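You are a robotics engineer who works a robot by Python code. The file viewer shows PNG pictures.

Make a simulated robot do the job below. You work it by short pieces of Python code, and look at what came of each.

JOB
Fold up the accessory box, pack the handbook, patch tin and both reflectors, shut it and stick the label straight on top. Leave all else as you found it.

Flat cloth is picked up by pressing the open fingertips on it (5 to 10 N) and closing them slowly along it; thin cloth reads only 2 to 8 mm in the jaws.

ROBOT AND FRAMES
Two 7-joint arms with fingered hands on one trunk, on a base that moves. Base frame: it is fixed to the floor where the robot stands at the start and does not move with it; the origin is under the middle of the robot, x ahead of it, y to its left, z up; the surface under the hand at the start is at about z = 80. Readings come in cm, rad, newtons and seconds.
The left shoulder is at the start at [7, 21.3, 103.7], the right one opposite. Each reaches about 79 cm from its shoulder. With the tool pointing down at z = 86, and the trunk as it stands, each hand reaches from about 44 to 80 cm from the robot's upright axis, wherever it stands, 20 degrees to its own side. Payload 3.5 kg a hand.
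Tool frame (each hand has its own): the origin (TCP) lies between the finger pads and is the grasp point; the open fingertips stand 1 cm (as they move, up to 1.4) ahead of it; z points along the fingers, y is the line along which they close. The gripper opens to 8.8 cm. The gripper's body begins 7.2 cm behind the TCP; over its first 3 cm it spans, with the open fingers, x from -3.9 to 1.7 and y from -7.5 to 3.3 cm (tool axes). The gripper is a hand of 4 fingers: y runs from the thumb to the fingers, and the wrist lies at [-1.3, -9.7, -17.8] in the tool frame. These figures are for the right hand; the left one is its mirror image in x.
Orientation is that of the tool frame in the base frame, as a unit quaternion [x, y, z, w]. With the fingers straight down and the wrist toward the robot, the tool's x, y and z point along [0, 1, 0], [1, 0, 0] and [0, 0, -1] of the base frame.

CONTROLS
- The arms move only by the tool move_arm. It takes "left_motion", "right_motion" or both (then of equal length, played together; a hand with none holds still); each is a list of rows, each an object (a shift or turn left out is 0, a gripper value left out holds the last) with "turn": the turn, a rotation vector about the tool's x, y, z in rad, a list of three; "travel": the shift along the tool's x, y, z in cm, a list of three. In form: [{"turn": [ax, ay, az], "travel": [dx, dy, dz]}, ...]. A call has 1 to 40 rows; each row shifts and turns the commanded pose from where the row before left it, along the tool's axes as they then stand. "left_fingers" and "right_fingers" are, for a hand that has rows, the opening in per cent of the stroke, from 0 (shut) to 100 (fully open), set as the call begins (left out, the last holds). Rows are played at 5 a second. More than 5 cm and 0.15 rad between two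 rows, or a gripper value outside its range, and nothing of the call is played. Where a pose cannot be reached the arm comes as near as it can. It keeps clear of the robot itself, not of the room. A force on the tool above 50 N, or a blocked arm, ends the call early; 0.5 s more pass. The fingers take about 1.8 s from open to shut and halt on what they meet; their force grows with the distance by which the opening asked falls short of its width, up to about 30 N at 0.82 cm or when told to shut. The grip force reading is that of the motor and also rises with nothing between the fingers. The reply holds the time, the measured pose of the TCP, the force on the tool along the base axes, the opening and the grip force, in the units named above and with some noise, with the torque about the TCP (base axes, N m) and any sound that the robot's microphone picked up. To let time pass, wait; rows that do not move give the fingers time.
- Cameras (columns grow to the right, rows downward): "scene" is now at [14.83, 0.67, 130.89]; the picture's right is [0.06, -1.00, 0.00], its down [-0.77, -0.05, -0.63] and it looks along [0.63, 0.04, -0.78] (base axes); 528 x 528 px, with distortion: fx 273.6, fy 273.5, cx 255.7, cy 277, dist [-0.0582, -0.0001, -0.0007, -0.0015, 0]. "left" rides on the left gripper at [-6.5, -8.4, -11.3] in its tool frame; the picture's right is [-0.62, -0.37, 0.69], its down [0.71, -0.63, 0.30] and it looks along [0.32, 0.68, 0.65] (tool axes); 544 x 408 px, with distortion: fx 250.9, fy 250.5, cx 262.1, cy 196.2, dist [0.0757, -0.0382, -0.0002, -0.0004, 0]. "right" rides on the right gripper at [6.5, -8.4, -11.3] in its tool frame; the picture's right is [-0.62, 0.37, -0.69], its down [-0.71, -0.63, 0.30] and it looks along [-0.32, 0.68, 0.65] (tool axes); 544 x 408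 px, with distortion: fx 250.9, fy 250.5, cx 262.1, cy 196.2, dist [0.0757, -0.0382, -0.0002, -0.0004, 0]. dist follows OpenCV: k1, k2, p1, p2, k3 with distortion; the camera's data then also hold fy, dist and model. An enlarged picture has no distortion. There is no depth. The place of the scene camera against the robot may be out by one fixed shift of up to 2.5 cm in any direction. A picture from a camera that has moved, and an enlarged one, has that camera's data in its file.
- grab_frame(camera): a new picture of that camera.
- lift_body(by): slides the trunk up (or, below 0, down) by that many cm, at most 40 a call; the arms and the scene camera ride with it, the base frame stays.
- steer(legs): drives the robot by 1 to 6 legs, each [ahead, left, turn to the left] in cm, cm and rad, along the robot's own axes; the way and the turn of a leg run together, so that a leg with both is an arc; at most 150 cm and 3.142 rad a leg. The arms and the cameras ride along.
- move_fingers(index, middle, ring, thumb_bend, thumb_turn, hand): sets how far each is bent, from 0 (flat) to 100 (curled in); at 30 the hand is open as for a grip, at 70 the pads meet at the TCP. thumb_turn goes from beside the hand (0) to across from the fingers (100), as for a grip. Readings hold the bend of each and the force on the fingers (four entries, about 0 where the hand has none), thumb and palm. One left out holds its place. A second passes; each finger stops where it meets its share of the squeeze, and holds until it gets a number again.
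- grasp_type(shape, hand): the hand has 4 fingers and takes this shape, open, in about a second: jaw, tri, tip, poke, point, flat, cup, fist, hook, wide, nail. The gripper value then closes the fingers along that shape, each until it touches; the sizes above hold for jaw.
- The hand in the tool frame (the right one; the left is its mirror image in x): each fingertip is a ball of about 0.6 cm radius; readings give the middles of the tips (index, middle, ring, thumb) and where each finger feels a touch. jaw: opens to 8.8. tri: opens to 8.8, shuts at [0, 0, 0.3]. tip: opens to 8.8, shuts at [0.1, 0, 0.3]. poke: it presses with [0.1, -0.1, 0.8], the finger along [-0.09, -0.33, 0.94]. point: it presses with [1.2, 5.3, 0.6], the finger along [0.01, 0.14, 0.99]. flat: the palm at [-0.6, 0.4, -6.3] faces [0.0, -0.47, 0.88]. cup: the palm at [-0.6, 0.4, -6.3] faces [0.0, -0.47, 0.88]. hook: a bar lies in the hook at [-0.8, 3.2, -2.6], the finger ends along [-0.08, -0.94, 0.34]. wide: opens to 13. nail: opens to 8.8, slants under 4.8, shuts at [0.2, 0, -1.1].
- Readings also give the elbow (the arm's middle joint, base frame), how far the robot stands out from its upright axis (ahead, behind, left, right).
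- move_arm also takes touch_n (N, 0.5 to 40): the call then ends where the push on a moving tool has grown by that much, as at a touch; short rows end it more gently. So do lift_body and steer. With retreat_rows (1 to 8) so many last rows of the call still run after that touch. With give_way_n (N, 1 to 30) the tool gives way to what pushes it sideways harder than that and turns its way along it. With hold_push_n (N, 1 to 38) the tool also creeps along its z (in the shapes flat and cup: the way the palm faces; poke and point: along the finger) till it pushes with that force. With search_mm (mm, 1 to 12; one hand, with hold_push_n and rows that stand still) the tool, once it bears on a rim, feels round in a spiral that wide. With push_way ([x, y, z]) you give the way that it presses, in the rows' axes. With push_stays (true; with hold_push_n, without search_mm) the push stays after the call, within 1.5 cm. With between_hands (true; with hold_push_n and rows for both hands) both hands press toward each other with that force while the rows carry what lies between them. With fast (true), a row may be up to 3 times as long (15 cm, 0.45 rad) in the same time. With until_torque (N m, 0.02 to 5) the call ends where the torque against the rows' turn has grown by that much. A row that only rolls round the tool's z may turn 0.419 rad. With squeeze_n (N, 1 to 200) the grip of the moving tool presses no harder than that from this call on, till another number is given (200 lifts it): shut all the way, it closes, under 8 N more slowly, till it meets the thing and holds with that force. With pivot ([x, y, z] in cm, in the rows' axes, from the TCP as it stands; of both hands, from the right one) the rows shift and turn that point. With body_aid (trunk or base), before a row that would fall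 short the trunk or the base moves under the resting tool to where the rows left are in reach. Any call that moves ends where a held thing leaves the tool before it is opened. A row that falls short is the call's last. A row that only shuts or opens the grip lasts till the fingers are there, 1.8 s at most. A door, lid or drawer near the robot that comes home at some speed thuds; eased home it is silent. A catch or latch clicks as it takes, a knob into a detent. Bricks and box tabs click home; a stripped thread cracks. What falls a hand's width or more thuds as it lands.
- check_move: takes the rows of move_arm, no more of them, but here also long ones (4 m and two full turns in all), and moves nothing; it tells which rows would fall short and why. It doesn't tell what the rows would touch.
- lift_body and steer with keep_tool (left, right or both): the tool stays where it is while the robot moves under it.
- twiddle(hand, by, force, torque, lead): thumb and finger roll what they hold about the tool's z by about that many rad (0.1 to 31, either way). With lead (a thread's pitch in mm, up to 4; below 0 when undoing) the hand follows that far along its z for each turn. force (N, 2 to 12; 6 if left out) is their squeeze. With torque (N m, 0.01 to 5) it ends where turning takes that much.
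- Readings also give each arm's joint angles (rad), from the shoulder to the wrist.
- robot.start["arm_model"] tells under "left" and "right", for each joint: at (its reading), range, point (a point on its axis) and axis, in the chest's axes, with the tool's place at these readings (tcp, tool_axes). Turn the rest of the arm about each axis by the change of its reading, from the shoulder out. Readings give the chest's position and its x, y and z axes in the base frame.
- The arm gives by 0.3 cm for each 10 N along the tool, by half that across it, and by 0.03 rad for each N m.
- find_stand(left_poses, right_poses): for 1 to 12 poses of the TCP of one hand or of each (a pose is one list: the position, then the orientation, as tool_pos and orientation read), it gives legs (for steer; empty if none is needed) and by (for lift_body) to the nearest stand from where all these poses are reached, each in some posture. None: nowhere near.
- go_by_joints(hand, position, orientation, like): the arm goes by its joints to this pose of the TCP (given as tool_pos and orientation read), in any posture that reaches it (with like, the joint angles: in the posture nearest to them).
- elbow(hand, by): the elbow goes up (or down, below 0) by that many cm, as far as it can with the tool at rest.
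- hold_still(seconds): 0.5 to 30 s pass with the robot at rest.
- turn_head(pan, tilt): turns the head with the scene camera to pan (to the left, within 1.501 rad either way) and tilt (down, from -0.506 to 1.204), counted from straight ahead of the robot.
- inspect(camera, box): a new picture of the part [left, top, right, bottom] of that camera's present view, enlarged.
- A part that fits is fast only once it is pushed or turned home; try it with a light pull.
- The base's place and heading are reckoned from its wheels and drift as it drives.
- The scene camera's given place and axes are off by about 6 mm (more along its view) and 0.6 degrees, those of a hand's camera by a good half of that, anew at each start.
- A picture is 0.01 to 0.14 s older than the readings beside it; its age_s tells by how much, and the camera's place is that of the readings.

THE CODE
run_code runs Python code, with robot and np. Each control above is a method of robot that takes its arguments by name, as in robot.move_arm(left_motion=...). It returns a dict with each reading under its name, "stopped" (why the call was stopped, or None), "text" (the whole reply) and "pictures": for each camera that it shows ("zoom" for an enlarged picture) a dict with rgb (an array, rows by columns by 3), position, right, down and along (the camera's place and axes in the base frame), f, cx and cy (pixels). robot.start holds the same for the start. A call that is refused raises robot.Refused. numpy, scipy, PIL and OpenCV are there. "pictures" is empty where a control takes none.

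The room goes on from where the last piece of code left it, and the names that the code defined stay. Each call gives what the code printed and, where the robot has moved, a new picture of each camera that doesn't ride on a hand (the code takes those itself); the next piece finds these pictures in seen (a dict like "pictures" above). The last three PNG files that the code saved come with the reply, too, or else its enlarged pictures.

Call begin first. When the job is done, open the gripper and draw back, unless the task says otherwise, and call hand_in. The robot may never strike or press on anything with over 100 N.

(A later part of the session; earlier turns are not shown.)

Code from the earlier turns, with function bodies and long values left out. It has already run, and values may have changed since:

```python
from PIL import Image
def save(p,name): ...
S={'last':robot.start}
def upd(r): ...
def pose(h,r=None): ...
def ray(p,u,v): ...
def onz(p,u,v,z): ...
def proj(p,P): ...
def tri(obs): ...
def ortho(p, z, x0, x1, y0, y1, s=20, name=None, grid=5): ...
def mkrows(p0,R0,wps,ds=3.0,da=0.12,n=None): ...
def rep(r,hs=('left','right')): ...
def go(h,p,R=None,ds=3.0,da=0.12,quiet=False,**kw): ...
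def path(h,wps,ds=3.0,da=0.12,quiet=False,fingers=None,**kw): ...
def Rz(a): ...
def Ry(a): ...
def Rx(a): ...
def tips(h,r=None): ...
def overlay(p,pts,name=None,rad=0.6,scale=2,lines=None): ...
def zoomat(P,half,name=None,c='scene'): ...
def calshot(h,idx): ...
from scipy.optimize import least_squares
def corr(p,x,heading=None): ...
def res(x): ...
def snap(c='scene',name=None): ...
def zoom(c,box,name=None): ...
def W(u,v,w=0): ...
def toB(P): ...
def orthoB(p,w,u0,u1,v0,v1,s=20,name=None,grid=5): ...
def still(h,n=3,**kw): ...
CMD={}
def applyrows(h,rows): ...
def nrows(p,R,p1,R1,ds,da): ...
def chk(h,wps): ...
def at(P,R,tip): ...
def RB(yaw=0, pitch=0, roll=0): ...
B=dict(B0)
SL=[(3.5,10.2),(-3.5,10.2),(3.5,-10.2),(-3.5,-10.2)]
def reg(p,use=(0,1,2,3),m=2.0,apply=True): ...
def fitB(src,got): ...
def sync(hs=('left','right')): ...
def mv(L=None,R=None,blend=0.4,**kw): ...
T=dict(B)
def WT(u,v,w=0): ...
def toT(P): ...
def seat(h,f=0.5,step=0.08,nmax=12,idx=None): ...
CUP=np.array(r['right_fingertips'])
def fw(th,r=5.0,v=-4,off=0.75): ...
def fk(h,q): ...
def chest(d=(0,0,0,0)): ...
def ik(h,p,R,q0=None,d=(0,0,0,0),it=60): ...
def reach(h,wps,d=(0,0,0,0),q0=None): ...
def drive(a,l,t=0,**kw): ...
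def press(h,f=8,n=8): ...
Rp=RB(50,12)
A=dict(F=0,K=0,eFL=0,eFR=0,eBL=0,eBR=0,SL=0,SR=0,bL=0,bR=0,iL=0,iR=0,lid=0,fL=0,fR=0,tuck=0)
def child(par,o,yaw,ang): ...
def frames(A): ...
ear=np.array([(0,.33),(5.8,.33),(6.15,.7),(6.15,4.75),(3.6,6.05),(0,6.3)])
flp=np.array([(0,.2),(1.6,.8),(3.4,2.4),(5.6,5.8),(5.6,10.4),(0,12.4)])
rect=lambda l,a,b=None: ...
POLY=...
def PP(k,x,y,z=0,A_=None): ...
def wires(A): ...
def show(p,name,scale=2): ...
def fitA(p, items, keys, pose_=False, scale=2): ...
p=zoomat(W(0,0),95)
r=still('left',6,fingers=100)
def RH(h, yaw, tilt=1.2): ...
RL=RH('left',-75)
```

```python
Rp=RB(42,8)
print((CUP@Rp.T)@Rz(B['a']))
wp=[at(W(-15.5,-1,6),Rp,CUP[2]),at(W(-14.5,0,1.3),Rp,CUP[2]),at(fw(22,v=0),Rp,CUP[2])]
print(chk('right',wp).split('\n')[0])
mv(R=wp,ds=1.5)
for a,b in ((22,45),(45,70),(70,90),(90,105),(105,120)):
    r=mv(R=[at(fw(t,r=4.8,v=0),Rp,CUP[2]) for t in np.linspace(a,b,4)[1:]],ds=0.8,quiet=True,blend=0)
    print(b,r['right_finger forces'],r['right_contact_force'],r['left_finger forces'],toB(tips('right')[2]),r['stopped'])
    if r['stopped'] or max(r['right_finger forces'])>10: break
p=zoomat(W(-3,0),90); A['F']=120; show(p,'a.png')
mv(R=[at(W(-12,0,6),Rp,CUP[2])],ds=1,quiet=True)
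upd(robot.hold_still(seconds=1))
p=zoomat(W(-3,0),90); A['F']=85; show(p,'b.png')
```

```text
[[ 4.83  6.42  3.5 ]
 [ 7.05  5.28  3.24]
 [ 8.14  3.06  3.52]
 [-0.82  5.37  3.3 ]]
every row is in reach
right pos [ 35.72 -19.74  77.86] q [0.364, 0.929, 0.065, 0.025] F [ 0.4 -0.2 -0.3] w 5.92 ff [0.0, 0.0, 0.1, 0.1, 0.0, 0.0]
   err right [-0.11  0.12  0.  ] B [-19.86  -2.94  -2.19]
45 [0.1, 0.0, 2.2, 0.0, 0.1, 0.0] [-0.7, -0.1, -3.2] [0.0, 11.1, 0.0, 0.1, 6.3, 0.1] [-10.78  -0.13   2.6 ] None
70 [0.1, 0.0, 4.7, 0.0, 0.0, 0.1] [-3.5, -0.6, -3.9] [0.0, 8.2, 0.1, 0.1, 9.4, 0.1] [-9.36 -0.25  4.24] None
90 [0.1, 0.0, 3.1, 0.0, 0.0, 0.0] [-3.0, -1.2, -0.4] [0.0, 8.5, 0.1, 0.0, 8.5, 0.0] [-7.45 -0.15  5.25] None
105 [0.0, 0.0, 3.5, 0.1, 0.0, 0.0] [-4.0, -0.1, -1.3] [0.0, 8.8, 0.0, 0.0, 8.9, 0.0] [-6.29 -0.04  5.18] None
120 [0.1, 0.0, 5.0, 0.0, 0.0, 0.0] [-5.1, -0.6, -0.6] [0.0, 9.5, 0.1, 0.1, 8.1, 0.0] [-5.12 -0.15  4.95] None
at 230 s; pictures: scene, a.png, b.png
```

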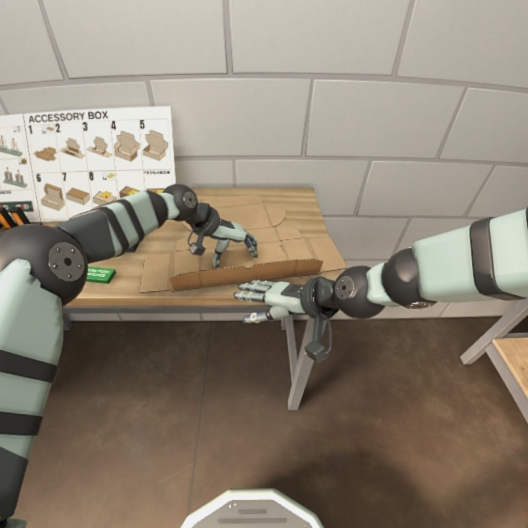

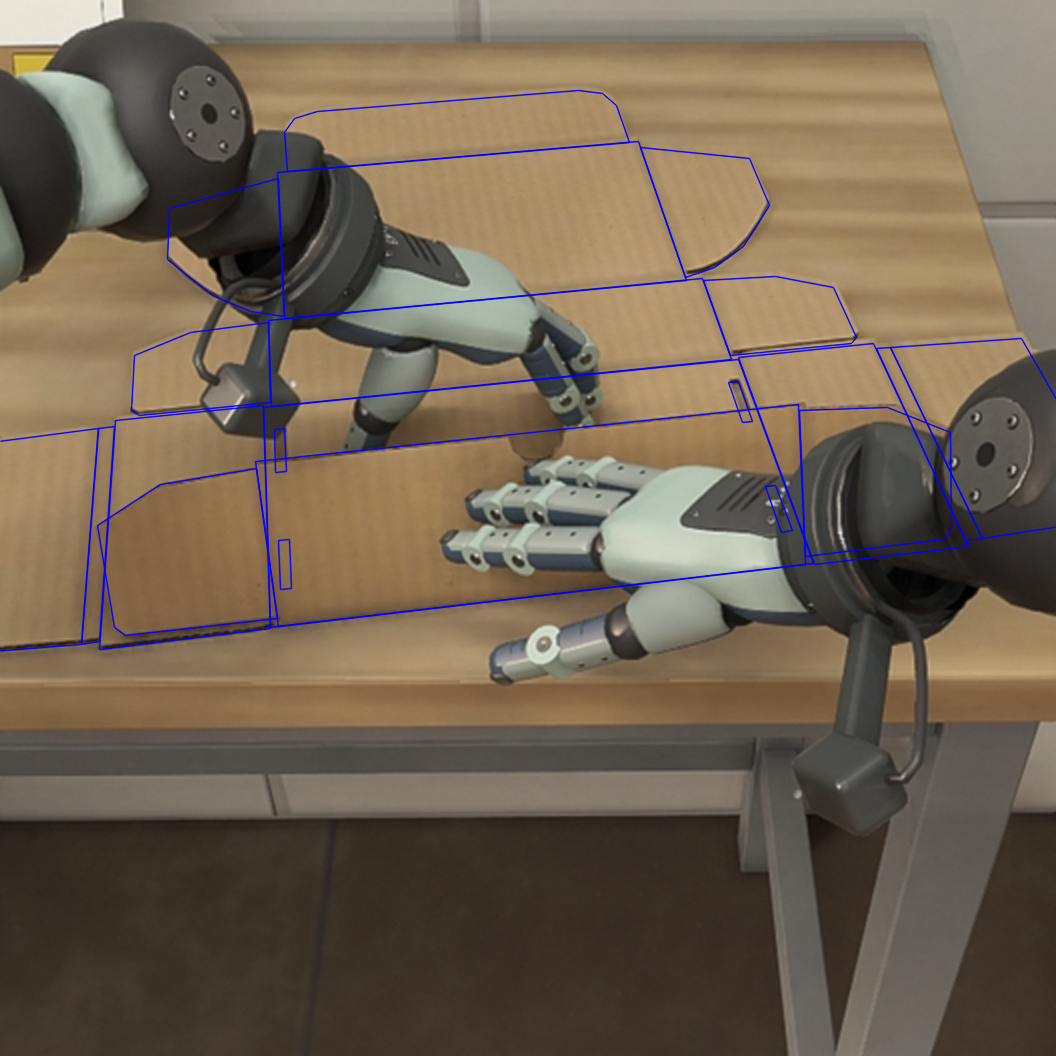

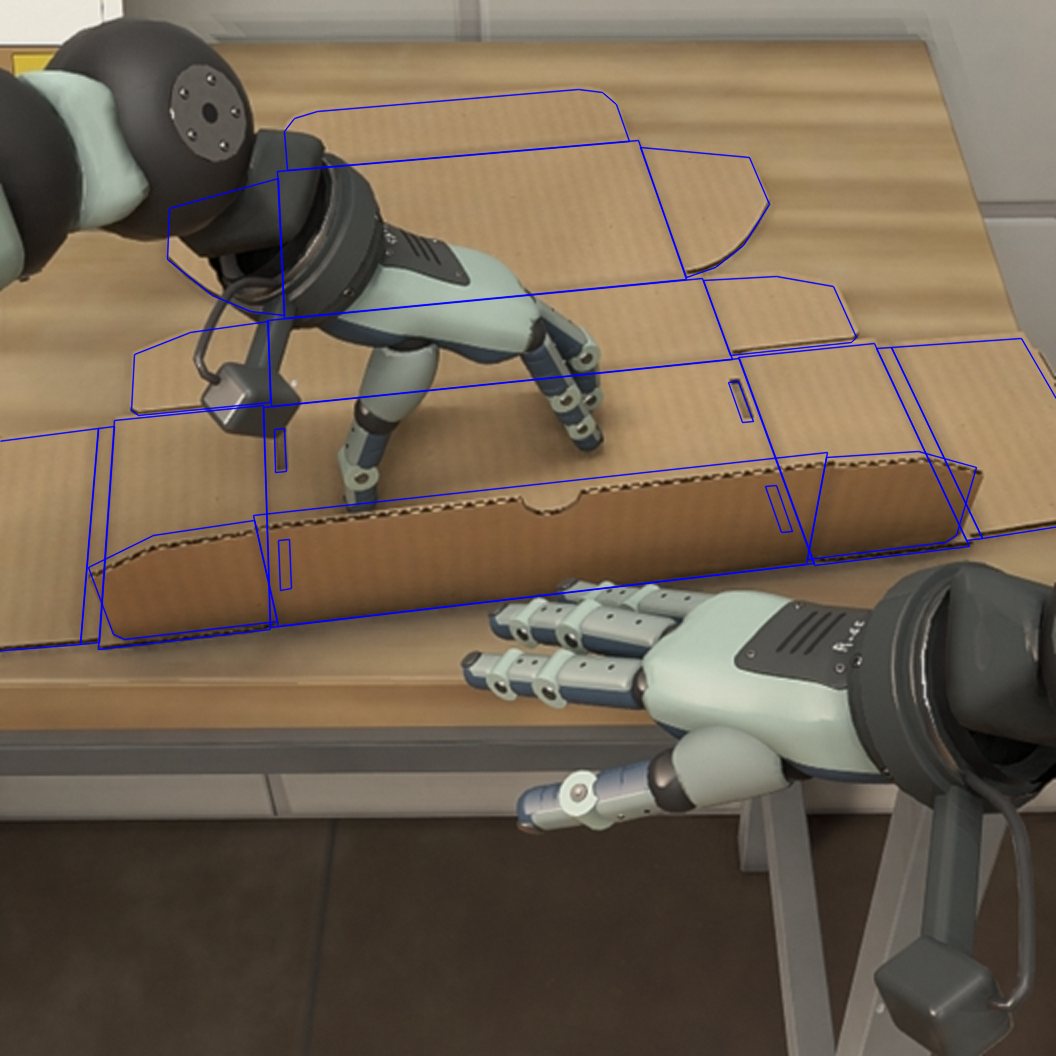

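```python
fitA(p,[('F',6.55,0,551,495),('eFL',6.15,4.75,91,574),('eFR',6.15,-4.75,980,471),('F',6.55,-10.55,254,528)],['F'])
mv(L=[(W(0.3,2,2.2),RL),(W(2,2,2.2),RL),(W(2,2,1.6),RL)],quiet=True)
press('left',16,8)
for a,b in ((75,100),(100,120),(120,130)):
    r=mv(R=[at(fw(t,r=4.8,v=0),Rp,CUP[2]) for t in np.linspace(a,b,4)],ds=0.8,quiet=True,blend=0)
    print(b,r['right_finger forces'],r['right_contact_force'],r['left_finger forces'],toB(tips('right')[2]),r['stopped'])
    if r['stopped'] or max(r['right_finger forces'])>10: break
p=zoomat(W(-3,0),90); A['F']=130; show(p,'a.png')
mv(R=[at(W(-9,0,6),Rp,CUP[2]),at(W(-14,-8,9),Rp,CUP[2])],ds=1,quiet=True)
upd(robot.hold_still(seconds=3))
p=zoomat(W(-3,0),90); A['F']=88; show(p,'b.png')
```

```text
{'F': 80.7} {'c': array([ 55.23, -15.02,  80.05]), 'a': np.float64(5.184914360923271)} res 0.15
left pos [ 57.03 -12.97  80.98] q [0.984, 0.177, 0.009, 0.017] F [-0.4  1.3 14.7] w 8.81 ff [0.0, 8.6, 0.0, 0.0, 6.2, 0.0]
100 [0.0, 0.1, 1.4, 0.0, 0.1, 0.1] [-0.3, 0.3, -0.5] [0.1, 6.8, 0.0, 0.0, 11.1, 0.0] [-7.05  0.14  4.67] None
120 [0.1, 0.0, 4.5, 0.0, 0.1, 0.0] [-3.8, -0.7, 0.4] [0.0, 8.9, 0.0, 0.0, 7.5, 0.0] [-5.14 -0.07  4.96] None
130 [0.1, 0.0, 4.3, 0.0, 0.0, 0.1] [-3.1, 0.2, 1.4] [0.0, 8.9, 0.0, 0.1, 7.5, 0.0] [-4.5   0.02  4.45] None
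at 248 s; pictures: scene, a.png, b.png
```

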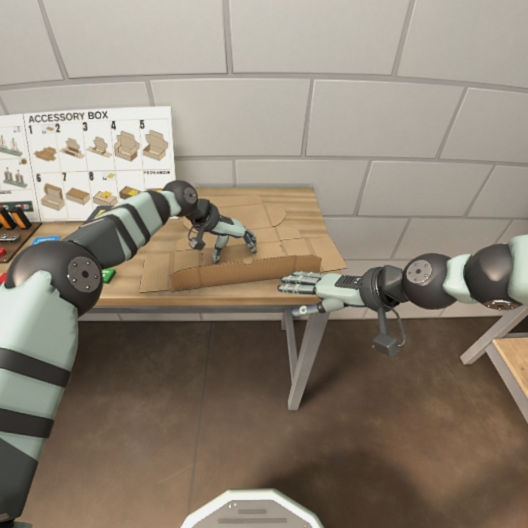

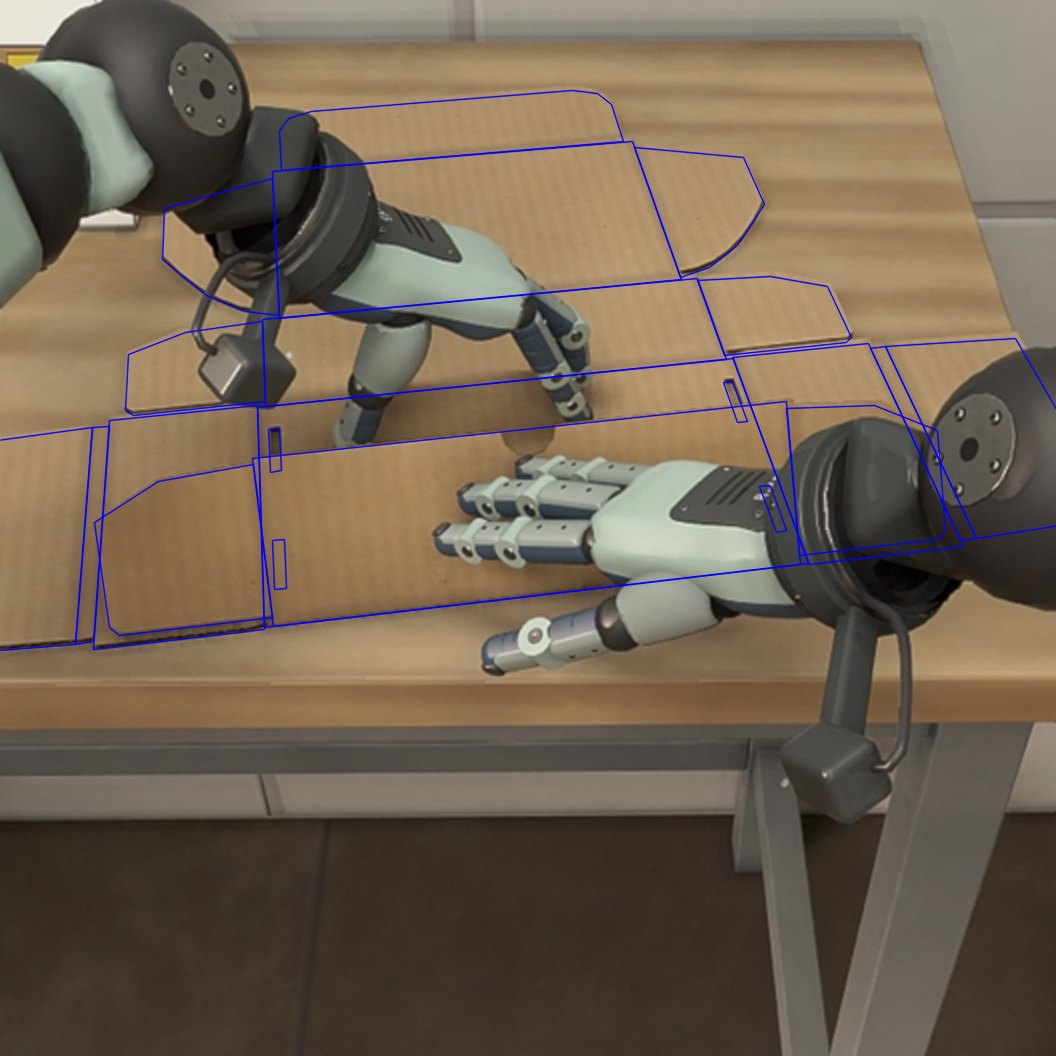

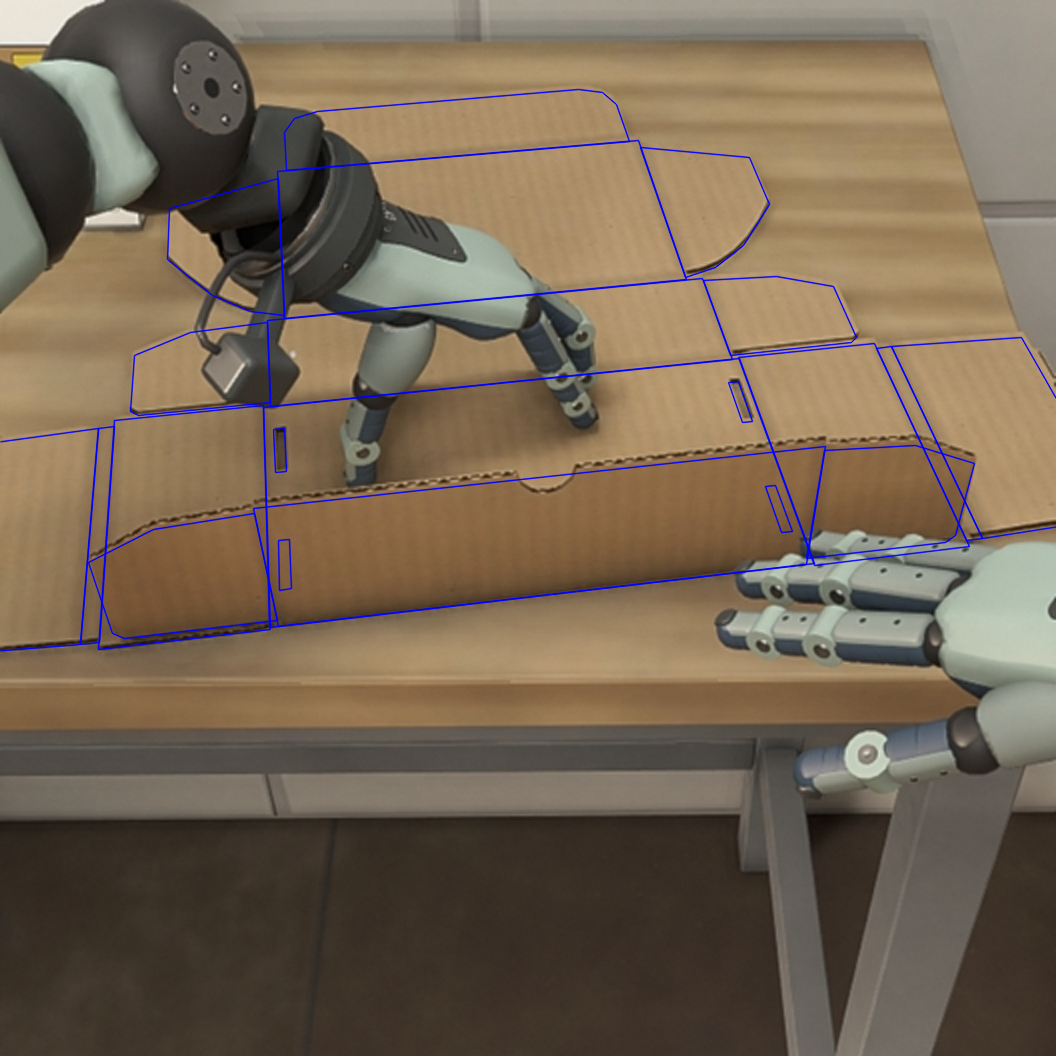

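```python
A['F']=92
mv(L=[(W(2,2,10),RL),(W(-6,26,14),RB(-40))],quiet=True)
mv(R=[(W(-14,-12,13),RB(20))],quiet=True)
upd(robot.grasp_type(shape='jaw',hand='right')); still('right',5,fingers=55)
RG=RB(0)
wp=[(W(-6.6,-3,10),RG),(W(-6.6,-3,4.8),RG)]
print(chk('right',wp).split('\n')[0])
mv(R=wp,ds=2)
r=still('right',8,fingers=0,squeeze_n=8); rep(r,['right']); print(toB(tips('right')))
p=zoomat(W(-3,0),90); show(p,'a.png')
```

```text
every row is in reach
right pos [ 48.83 -18.37  84.88] q [0.675, 0.738, -0.003, 0.001] F [-0.3 -0.6 -0.3] w 4.8 ff [0.1, 0.0, 0.0, 0.0, 0.2, 0.0]
   err right [-0.1   0.23  0.03] B [-6.68 -2.76  4.83]
right pos [ 48.86 -18.37  84.9 ] q [0.674, 0.738, -0.002, 0.003] F [-0.1 -0.3  0.1] w 0.0 ff [4.0, 1.0, 2.7, 0.0, 7.7, 0.0]
[[-6.58 -2.35  4.58]
 [-6.33 -3.68  4.52]
 [-6.53 -5.24  4.74]
 [-7.57 -2.71  4.56]]
at 264 s; pictures: scene, a.png
```

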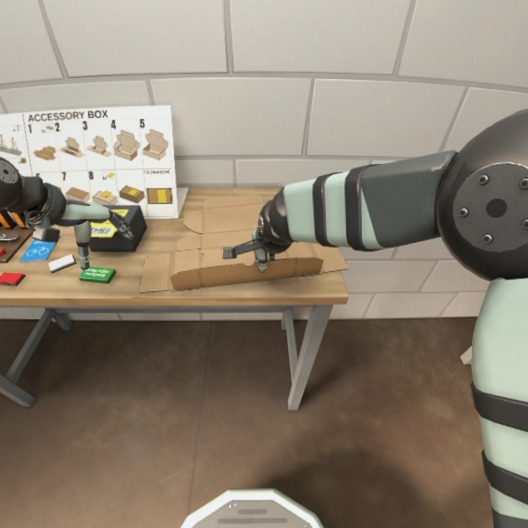

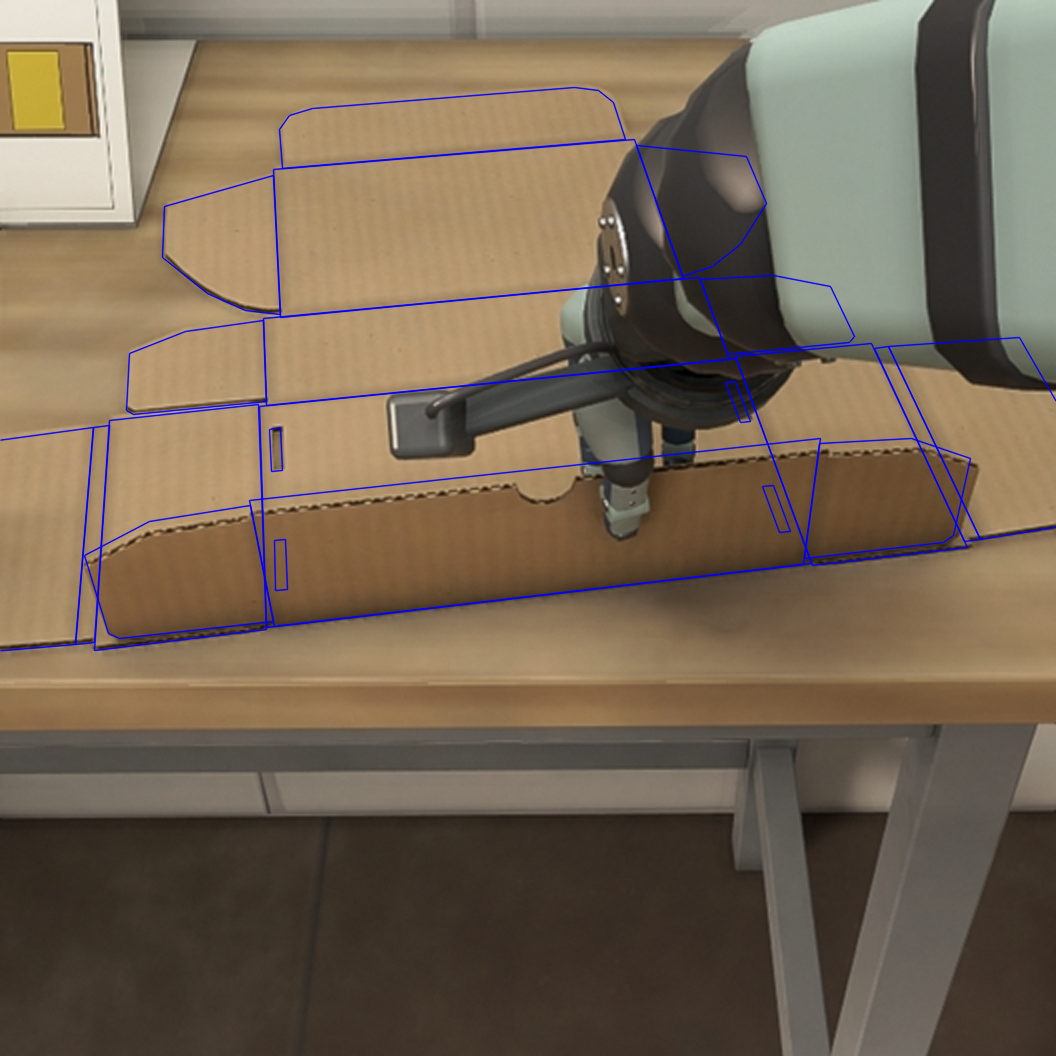

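```python
def carry(h,cT,aT,ds=0.8,n=4,lift=0):
    pB_=toB(CMD[h][0]); RB_=Rz(-B['a'])@CMD[h][1]
    c0=B['c'].copy(); a0=B['a']; c1=WT(*cT); a1=T['a']+aT; wp=[]
    for s in np.linspace(0,1,n+1)[1:]:
        B['c']=c0+(c1-c0)*s; B['a']=a0+(a1-a0)*s
        wp.append((W(*pB_)+[0,0,lift if s<1 else 0],Rz(B['a'])@RB_))
    return mv(**{'L' if h=='left' else 'R':wp},ds=ds,da=0.04,blend=0)
print(toT(B['c']),B['a']-T['a'])
carry('right',(-6.5,-12.2),-1)
r=still('right',6,fingers=55)
mv(R=[(CMD['right'][0]+[0,0,7],None),(W(-14,-22,14),RB(30))],quiet=True)
p=zoomat(W(3,0),95); reg(p,use=(0,2)); show(p,'a.png'); print(toT(B['c']),B['a']-T['a'])
```

```text
[-7.   -0.85  0.  ] 8.643590107069627
right pos [ 48.28 -28.7   84.91] q [0.732, 0.682, -0.003, -0.001] F [-0.6  0.7  0.8] w 0.0 ff [4.0, 1.4, 3.2, 0.1, 8.7, 0.0]
   err right [0.07 0.05 0.05] B [-6.56 -2.85  4.86]
slot 0 0.97 [ 0.15 -0.2 ]
slot 2 0.96 [ 0.05 -0.2 ]
B {'c': array([ 55.13, -26.56,  80.05]), 'a': np.float64(-4.7395351608297425)} moved [ 0.1  -0.18] -0.28
[ -6.4  -12.38   0.  ] -1.2808594146833858
at 273 s; pictures: scene, a.png
```

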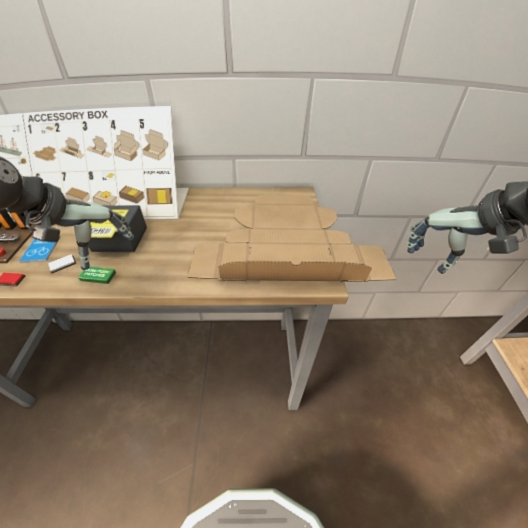

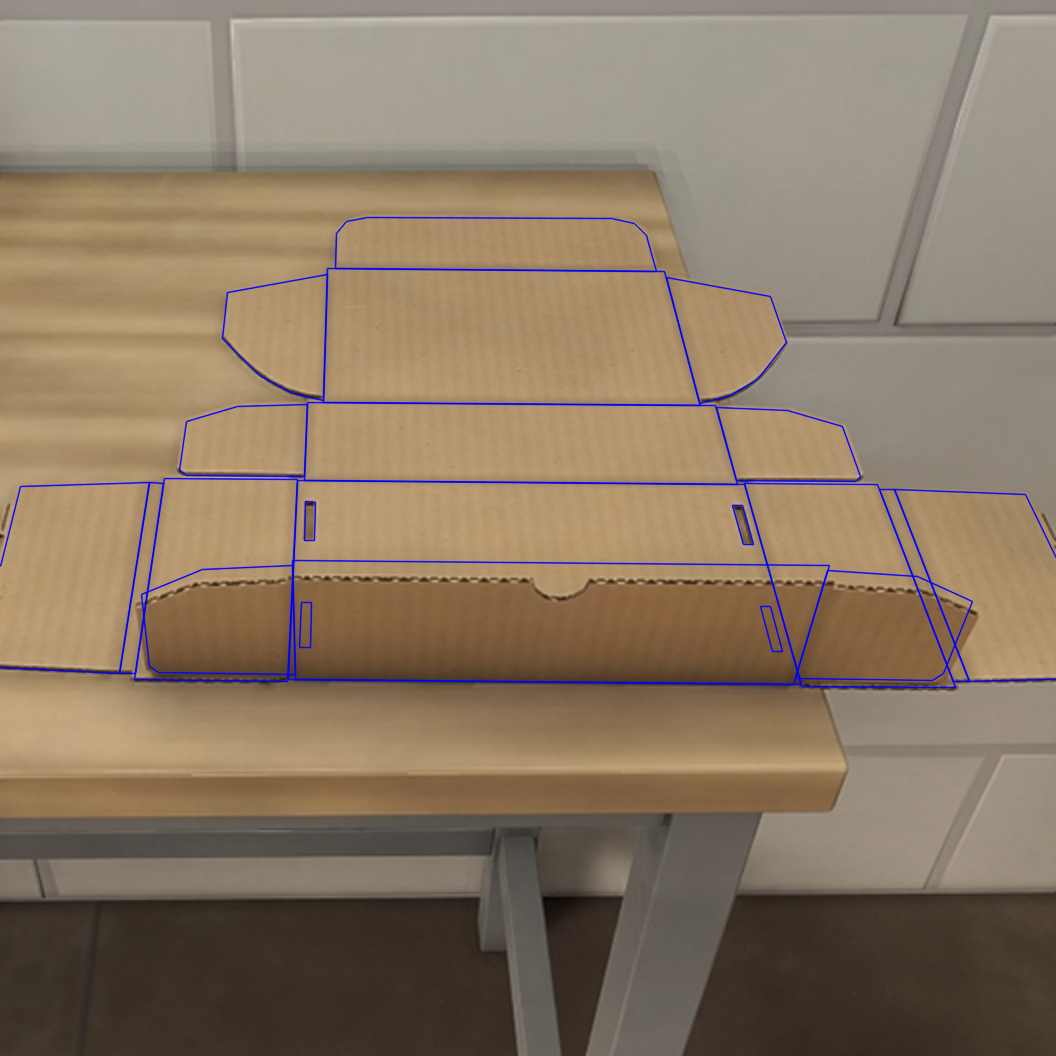

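```python
fitA(p,[('F',6.55,0,560,579),('eFL',6.15,4.75,139,604),('eFR',6.15,-4.75,977,613),('F',6.55,-10.55,290,577)],['F'])
p1=zoomat(W(-6.7,0,4),25)
upd(robot.hold_still(seconds=20))
p2=zoomat(W(-6.7,0,4),25)
Image.fromarray(np.hstack([overlay(q,None,scale=1,lines=wires(A)) for q in (p1,p2)])).save('a.png')
r=upd(robot.move_fingers(index=0,middle=100,ring=100,thumb_bend=100,thumb_turn=100,hand='right')); r=upd(robot.hold_still(seconds=1)); print(r['right_fingertips'],r['right_bend'])
IDX=np.array(r['right_fingertips'][0])
def lidpush(k,l,x=8.0,v=-12.6):
    A_=dict(A); A_['K']=k; A_['lid']=l
    return PP('lid',x,v,-0.75,A_)
Rk=RB(85,18)
wp=[at(W(21,-20,4),Rk,IDX),at(W(21,-19,-1.5),Rk,IDX)]+[at(lidpush(k,k*0.18),Rk,IDX) for k in (0,30,60,90,130)]
for d in ((10,-14,0,0),(15,-16,0,0),(18,-18,0,0),(15,-20,0,10)):
    print(d,reach('right',wp,d),reach('left',[(W(0,0,1.2),RB(-75)),(W(0,21,1.2),RB(-10))],d))
```

```text
{'F': 84.4} {'c': array([ 55.13, -26.56,  80.05]), 'a': np.float64(-4.7395351608297425)} res 0.11
[[0.82, 6.24, -0.42], [-0.86, 0.24, -0.82], [-2.25, 0.1, -0.84], [0.78, 2.08, -1.73]] [20.0, 75.0, 74.0, 82.0, 100.0]
(10, -14, 0, 0) ([14.9, 15.7, 15.3, 12.2, 4.1, 0.0, 0.0], array([ 2.34,  0.58,  0.27,  1.57, -0.55, -0.82, -1.27])) ([0.0, 0.0], array([ 2.51,  0.26, -0.03,  1.82, -0.06, -0.07, -0.41]))
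(15, -16, 0, 0) ([8.9, 9.6, 7.6, 4.6, 0.0, 0.0, 0.0], array([ 2.5 ,  0.51,  0.1 ,  1.83, -0.63, -0.66, -1.28])) ([0.0, 0.0], array([ 2.63,  0.3 , -0.14,  2.02, -0.12,  0.01, -0.48]))
(18, -18, 0, 0) ([3.3, 3.9, 2.9, 0.7, 0.0, 0.0, 0.0], array([ 2.18,  0.99,  1.  ,  1.99,  0.39, -0.59, -1.65])) ([0.0, 0.0], array([ 2.71,  0.33, -0.24,  2.12, -0.16,  0.03, -0.56]))
(15, -20, 0, 10) ([2.4, 2.7, 2.2, 0.2, 0.0, 0.0, 0.0], array([ 2.29,  1.16,  0.92,  2.02,  0.47, -0.56, -1.66])) ([0.0, 0.0], array([ 2.5 ,  0.24,  0.  ,  1.82, -0.14, -0.11, -0.52]))
at 295 s; pictures: scene, a.png
```

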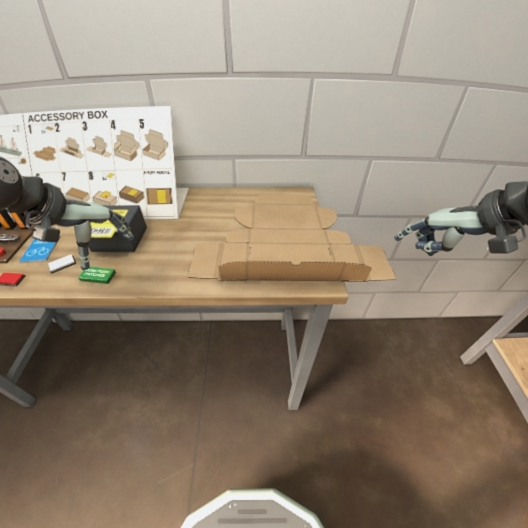

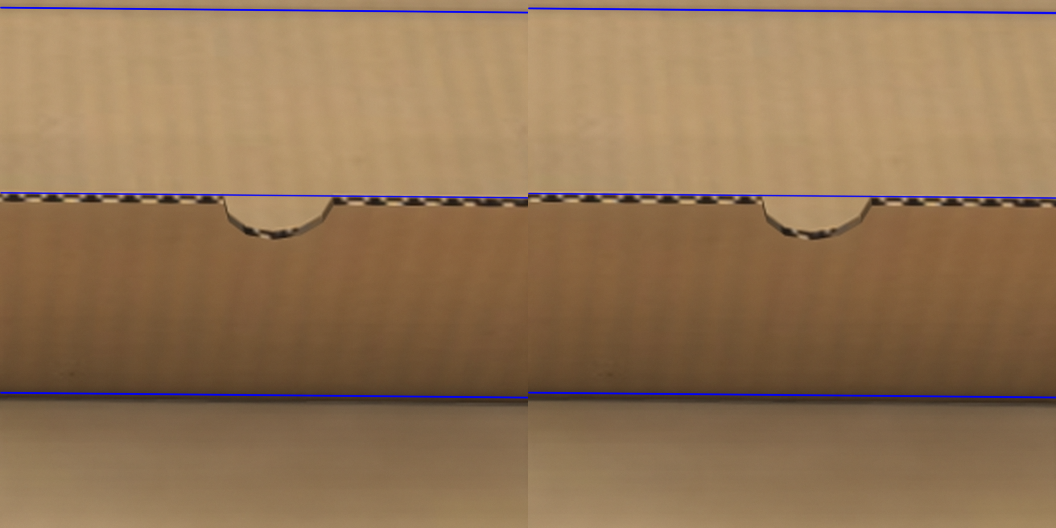

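```python
r=upd(robot.move_fingers(index=0,middle=100,ring=100,thumb_bend=60,thumb_turn=60,hand='right')); r=upd(robot.move_fingers(index=0,middle=100,ring=100,thumb_bend=100,thumb_turn=70,hand='right')); r=upd(robot.hold_still(seconds=1)); print(r['right_fingertips'],r['right_bend'])
IDX=np.array(r['right_fingertips'][0])
p=zoomat(pose('right')[0],40,'a.png'); snap('right','b.png')
for yaw in (65,75):
  Rk=RB(yaw,15)
  wp=[at(W(20,-20,4),Rk,IDX),at(W(20,-19,-1.8),Rk,IDX)]+[at(lidpush(k,k*0.18,7),Rk,IDX) for k in (0,30,60,90,130)]
  for d in ((12,-16,0,0),(15,-18,0,0),(17,-20,0,0),(15,-22,0,8)):
    print(yaw,d,reach('right',wp,d)[0],reach('left',[(W(0,0,1.2),RB(-75)),(W(0,21,1.2),RB(-20))],d)[0])
```

```text
[[1.05, 8.0, -2.11], [-0.8, -1.27, -3.94], [-2.04, -1.79, -4.05], [1.81, 2.7, -2.22]] [0.0, 95.0, 92.0, 100.0, 84.0]
65 (12, -16, 0, 0) [1.6, 2.0, 1.2, 0.0, 0.0, 0.0, 0.0] [0.0, 0.0]
65 (15, -18, 0, 0) [0.0, 0.0, 0.0, 0.0, 0.0, 0.0, 0.0] [0.0, 0.0]
65 (17, -20, 0, 0) [0.0, 0.0, 0.0, 0.0, 0.0, 0.0, 0.0] [0.0, 0.0]
65 (15, -22, 0, 8) [0.0, 0.0, 0.0, 0.0, 0.0, 0.0, 0.0] [0.0, 0.0]
75 (12, -16, 0, 0) [9.7, 10.4, 9.5, 2.8, 0.0, 0.0, 0.0] [0.0, 0.0]
75 (15, -18, 0, 0) [1.8, 2.2, 1.7, 0.0, 0.0, 0.0, 0.0] [0.0, 0.0]
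75 (17, -20, 0, 0) [0.0, 0.3, 0.0, 0.0, 0.0, 0.0, 0.0] [0.0, 0.0]
75 (15, -22, 0, 8) [0.0, 0.0, 0.0, 0.0, 0.0, 0.0, 0.0] [0.0, 0.0]
at 299 s; pictures: scene, a.png, b.png
```

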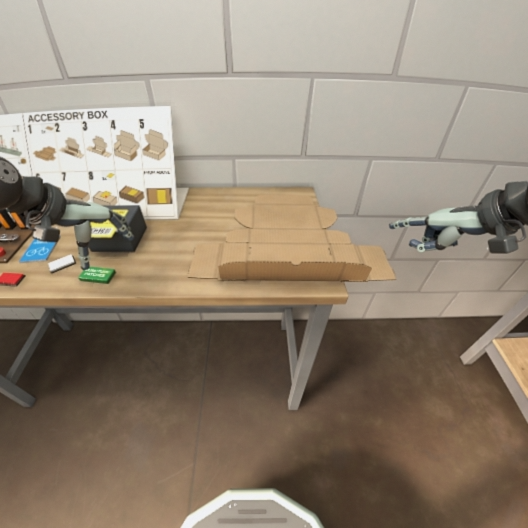

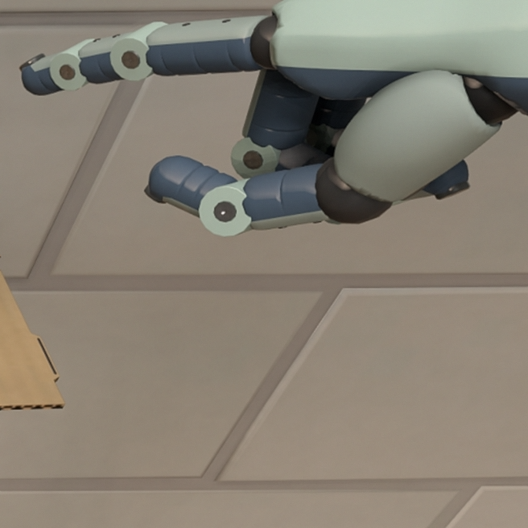

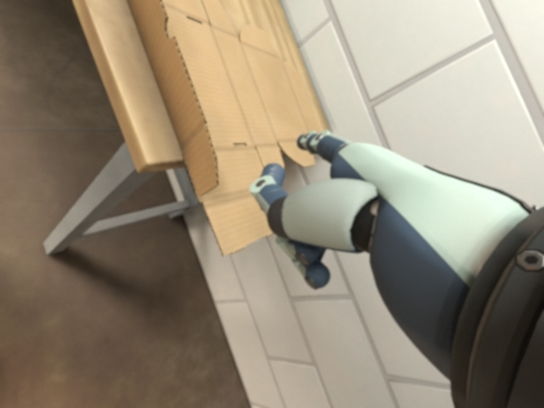

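```python
r=upd(robot.move_fingers(thumb_turn=100,hand='right')); print(r['right_fingertips'])
r=upd(robot.steer(legs=[[0,-20,0],[16,0,0]])); print(r['robot x, y, heading'],r['stopped']); sync()
upd(robot.turn_head(pan=0,tilt=0.85))
c_old=B['c'].copy(); a_old=B['a']
p=zoomat(W(5,0),130); reg(p,use=(0,2)); show(p,'a.png')
def shiftT(c_old,a_old):
    da=B['a']-a_old; T['c']=B['c']+Rz(da)@(T['c']-c_old); T['a']+=da
shiftT(c_old,a_old); rep(S['last'])
```

```text
[[1.05, 8.0, -2.11], [-0.71, -0.86, -4.55], [-1.93, -1.5, -4.59], [1.13, 2.83, -2.27]]
[5.1, -33.1, -0.062] None
slot 0 0.96 [-0.25  0.35]
slot 2 0.97 [-0.2   0.35]
B {'c': array([ 54.93, -26.2 ,  80.05]), 'a': np.float64(-4.5991046098924295)} moved [-0.22  0.34] 0.14
left pos [ 61.56 -10.26  93.11] q [0.886, 0.465, 0.0, 0.0] F [ 0.7 -0.5  0.4] w 8.78 ff [0.0, 0.0, 0.1, 0.0, 0.1, 0.0]
right pos [ 54.34 -68.23  94.03] q [0.533, 0.846, 0.002, -0.001] F [ 0.6  0.1 -0.3] w 3.7 ff [0.0, 0.0, 0.0, 0.1, 0.0, 0.0]
at 305 s; pictures: scene, a.png
```

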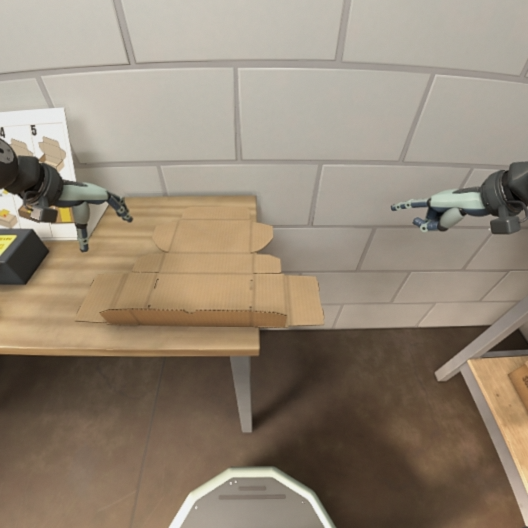

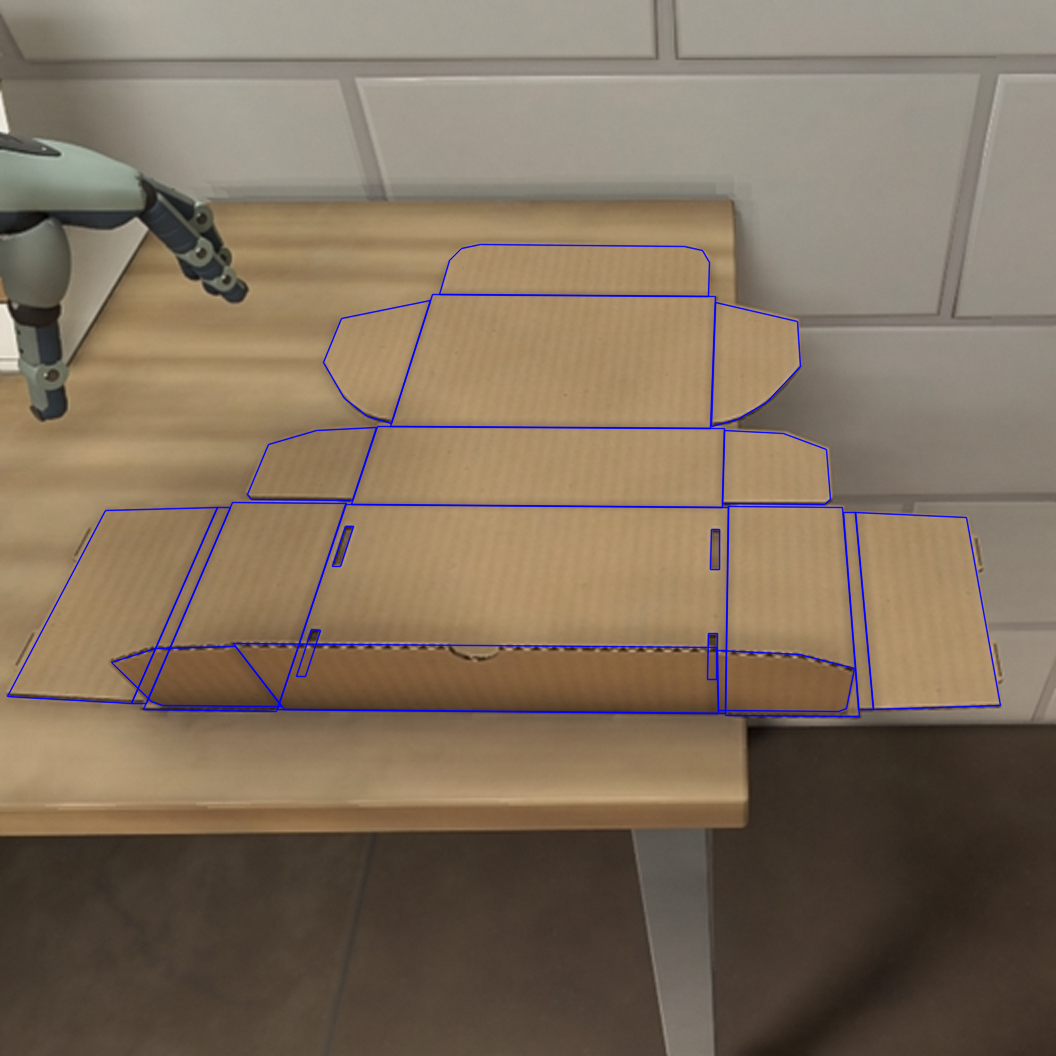

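```python
RL=RH('left',-75)
mv(L=[(W(0,-1,12),RL),(W(0,-1,1.7),RL)],quiet=True)
press('left',14,8)
Rk=RB(70,15)
wp=[at(W(19,-22,7),Rk,IDX),at(W(20,-18.5,4),Rk,IDX),at(W(20,-18.5,-1.8),Rk,IDX),at(W(20.3,-12.8,-1.8),Rk,IDX)]
print(chk('right',wp).split('\n')[0])
mv(R=wp,ds=2); print(toB(tips('right')[0]))
p=zoomat(W(12,-8),90); show(p,'a.png')
```

```text
left pos [ 54.8  -27.22  80.98] q [0.996, 0.087, 0.004, 0.017] F [-1.7  2.6 13.8] w 8.77 ff [0.1, 9.7, 0.0, 0.0, 4.6, 0.0]
every row is in reach
right pos [ 72.09 -47.51  73.97] q [0.211, 0.969, 0.125, 0.029] F [ 1.1 -0.2 -0.2] w 3.69 ff [0.5, 0.0, 0.0, 0.0, 0.0, 0.0]
   err right [-0.02  0.05 -0.17] B [ 18.81 -19.86  -6.08]
[ 20.35 -12.55  -2.12]
at 315 s; pictures: scene, a.png
```

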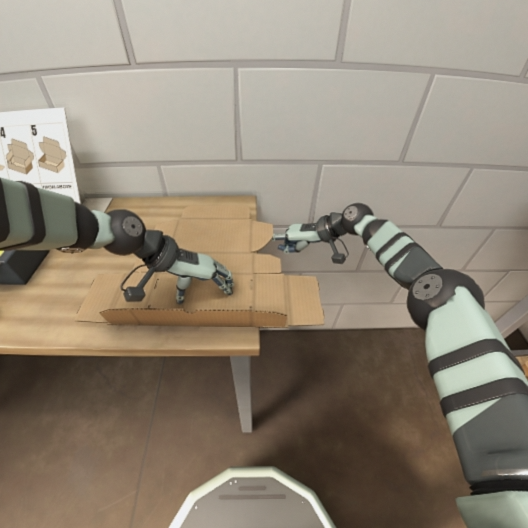

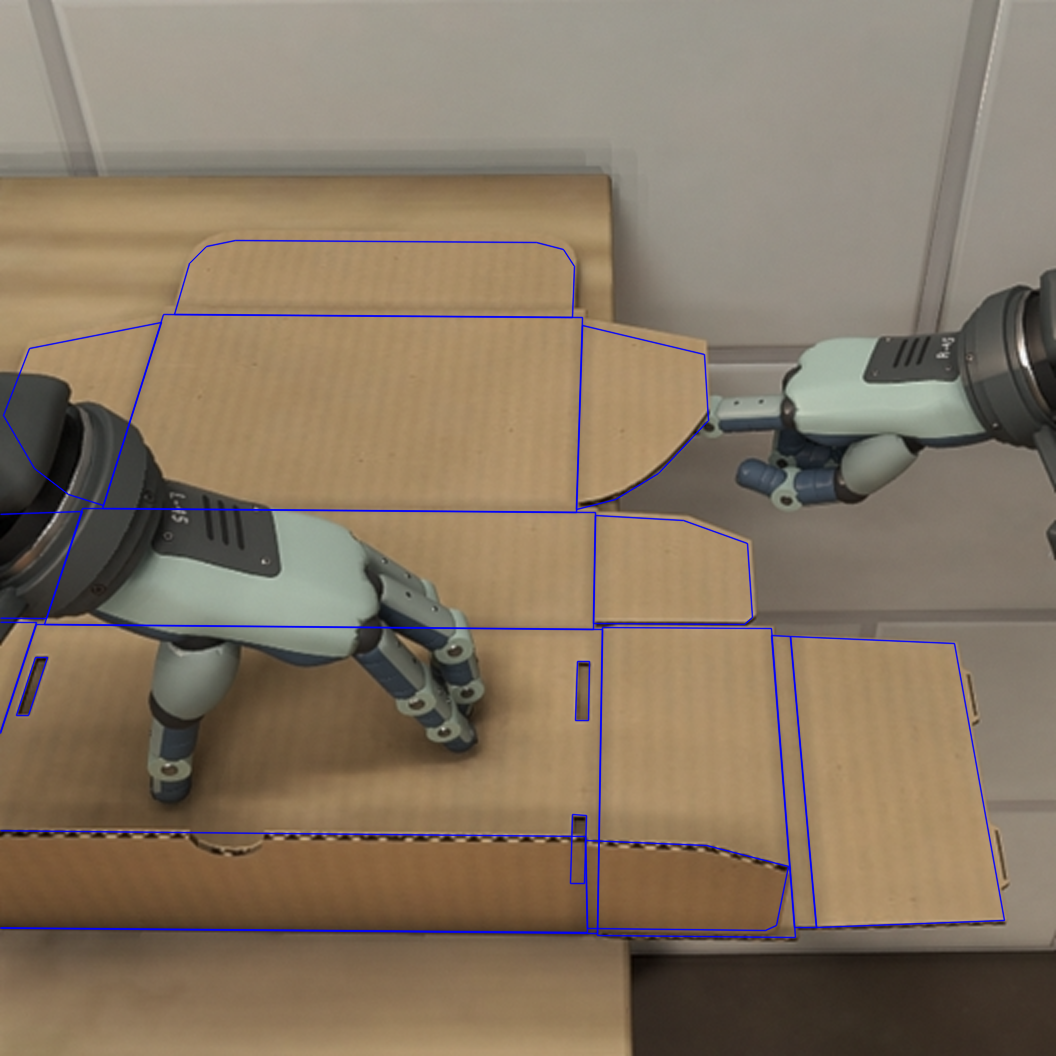

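```python
def lidang(k): return min(k*0.45,14)
mv(R=[at(W(20.2,-12.6,0),Rk,IDX),at(lidpush(10,lidang(10),7.3,-12),Rk,IDX)],ds=0.8,quiet=True)
for a,b in ((10,25),(25,45),(45,65)):
    r=mv(R=[at(lidpush(t,lidang(t),7.3,-11.5),Rk,IDX) for t in np.linspace(a,b,4)[1:]],ds=1.0,quiet=True,blend=0)
    print(b,r['right_finger forces'],r['right_contact_force'],r['left_finger forces'],toB(tips('right')[0]),r['stopped'])
    if r['stopped'] or max(r['right_finger forces'])>6: break
A['K']=65; A['lid']=14
p=zoomat(W(6,0,10),140); show(p,'a.png'); snap('right','b.png')
```

```text
25 [2.3, 0.0, 0.0, 0.0, 0.0, 0.0] [0.6, -0.8, -1.3] [0.0, 8.0, 0.0, 0.0, 5.8, 0.1] [ 18.8  -11.62   6.03] None
45 [2.5, 0.1, 0.0, 0.0, 0.0, 0.0] [0.7, -1.7, -2.0] [0.0, 8.2, 0.0, 0.0, 5.8, 0.0] [ 15.78 -11.62  10.21] None
65 [2.9, 0.0, 0.0, 0.1, 0.0, 0.0] [2.4, -2.6, -1.2] [0.0, 8.1, 0.0, 0.0, 6.1, 0.1] [ 11.7  -11.74  12.77] None
at 323 s; pictures: scene, a.png, b.png
```

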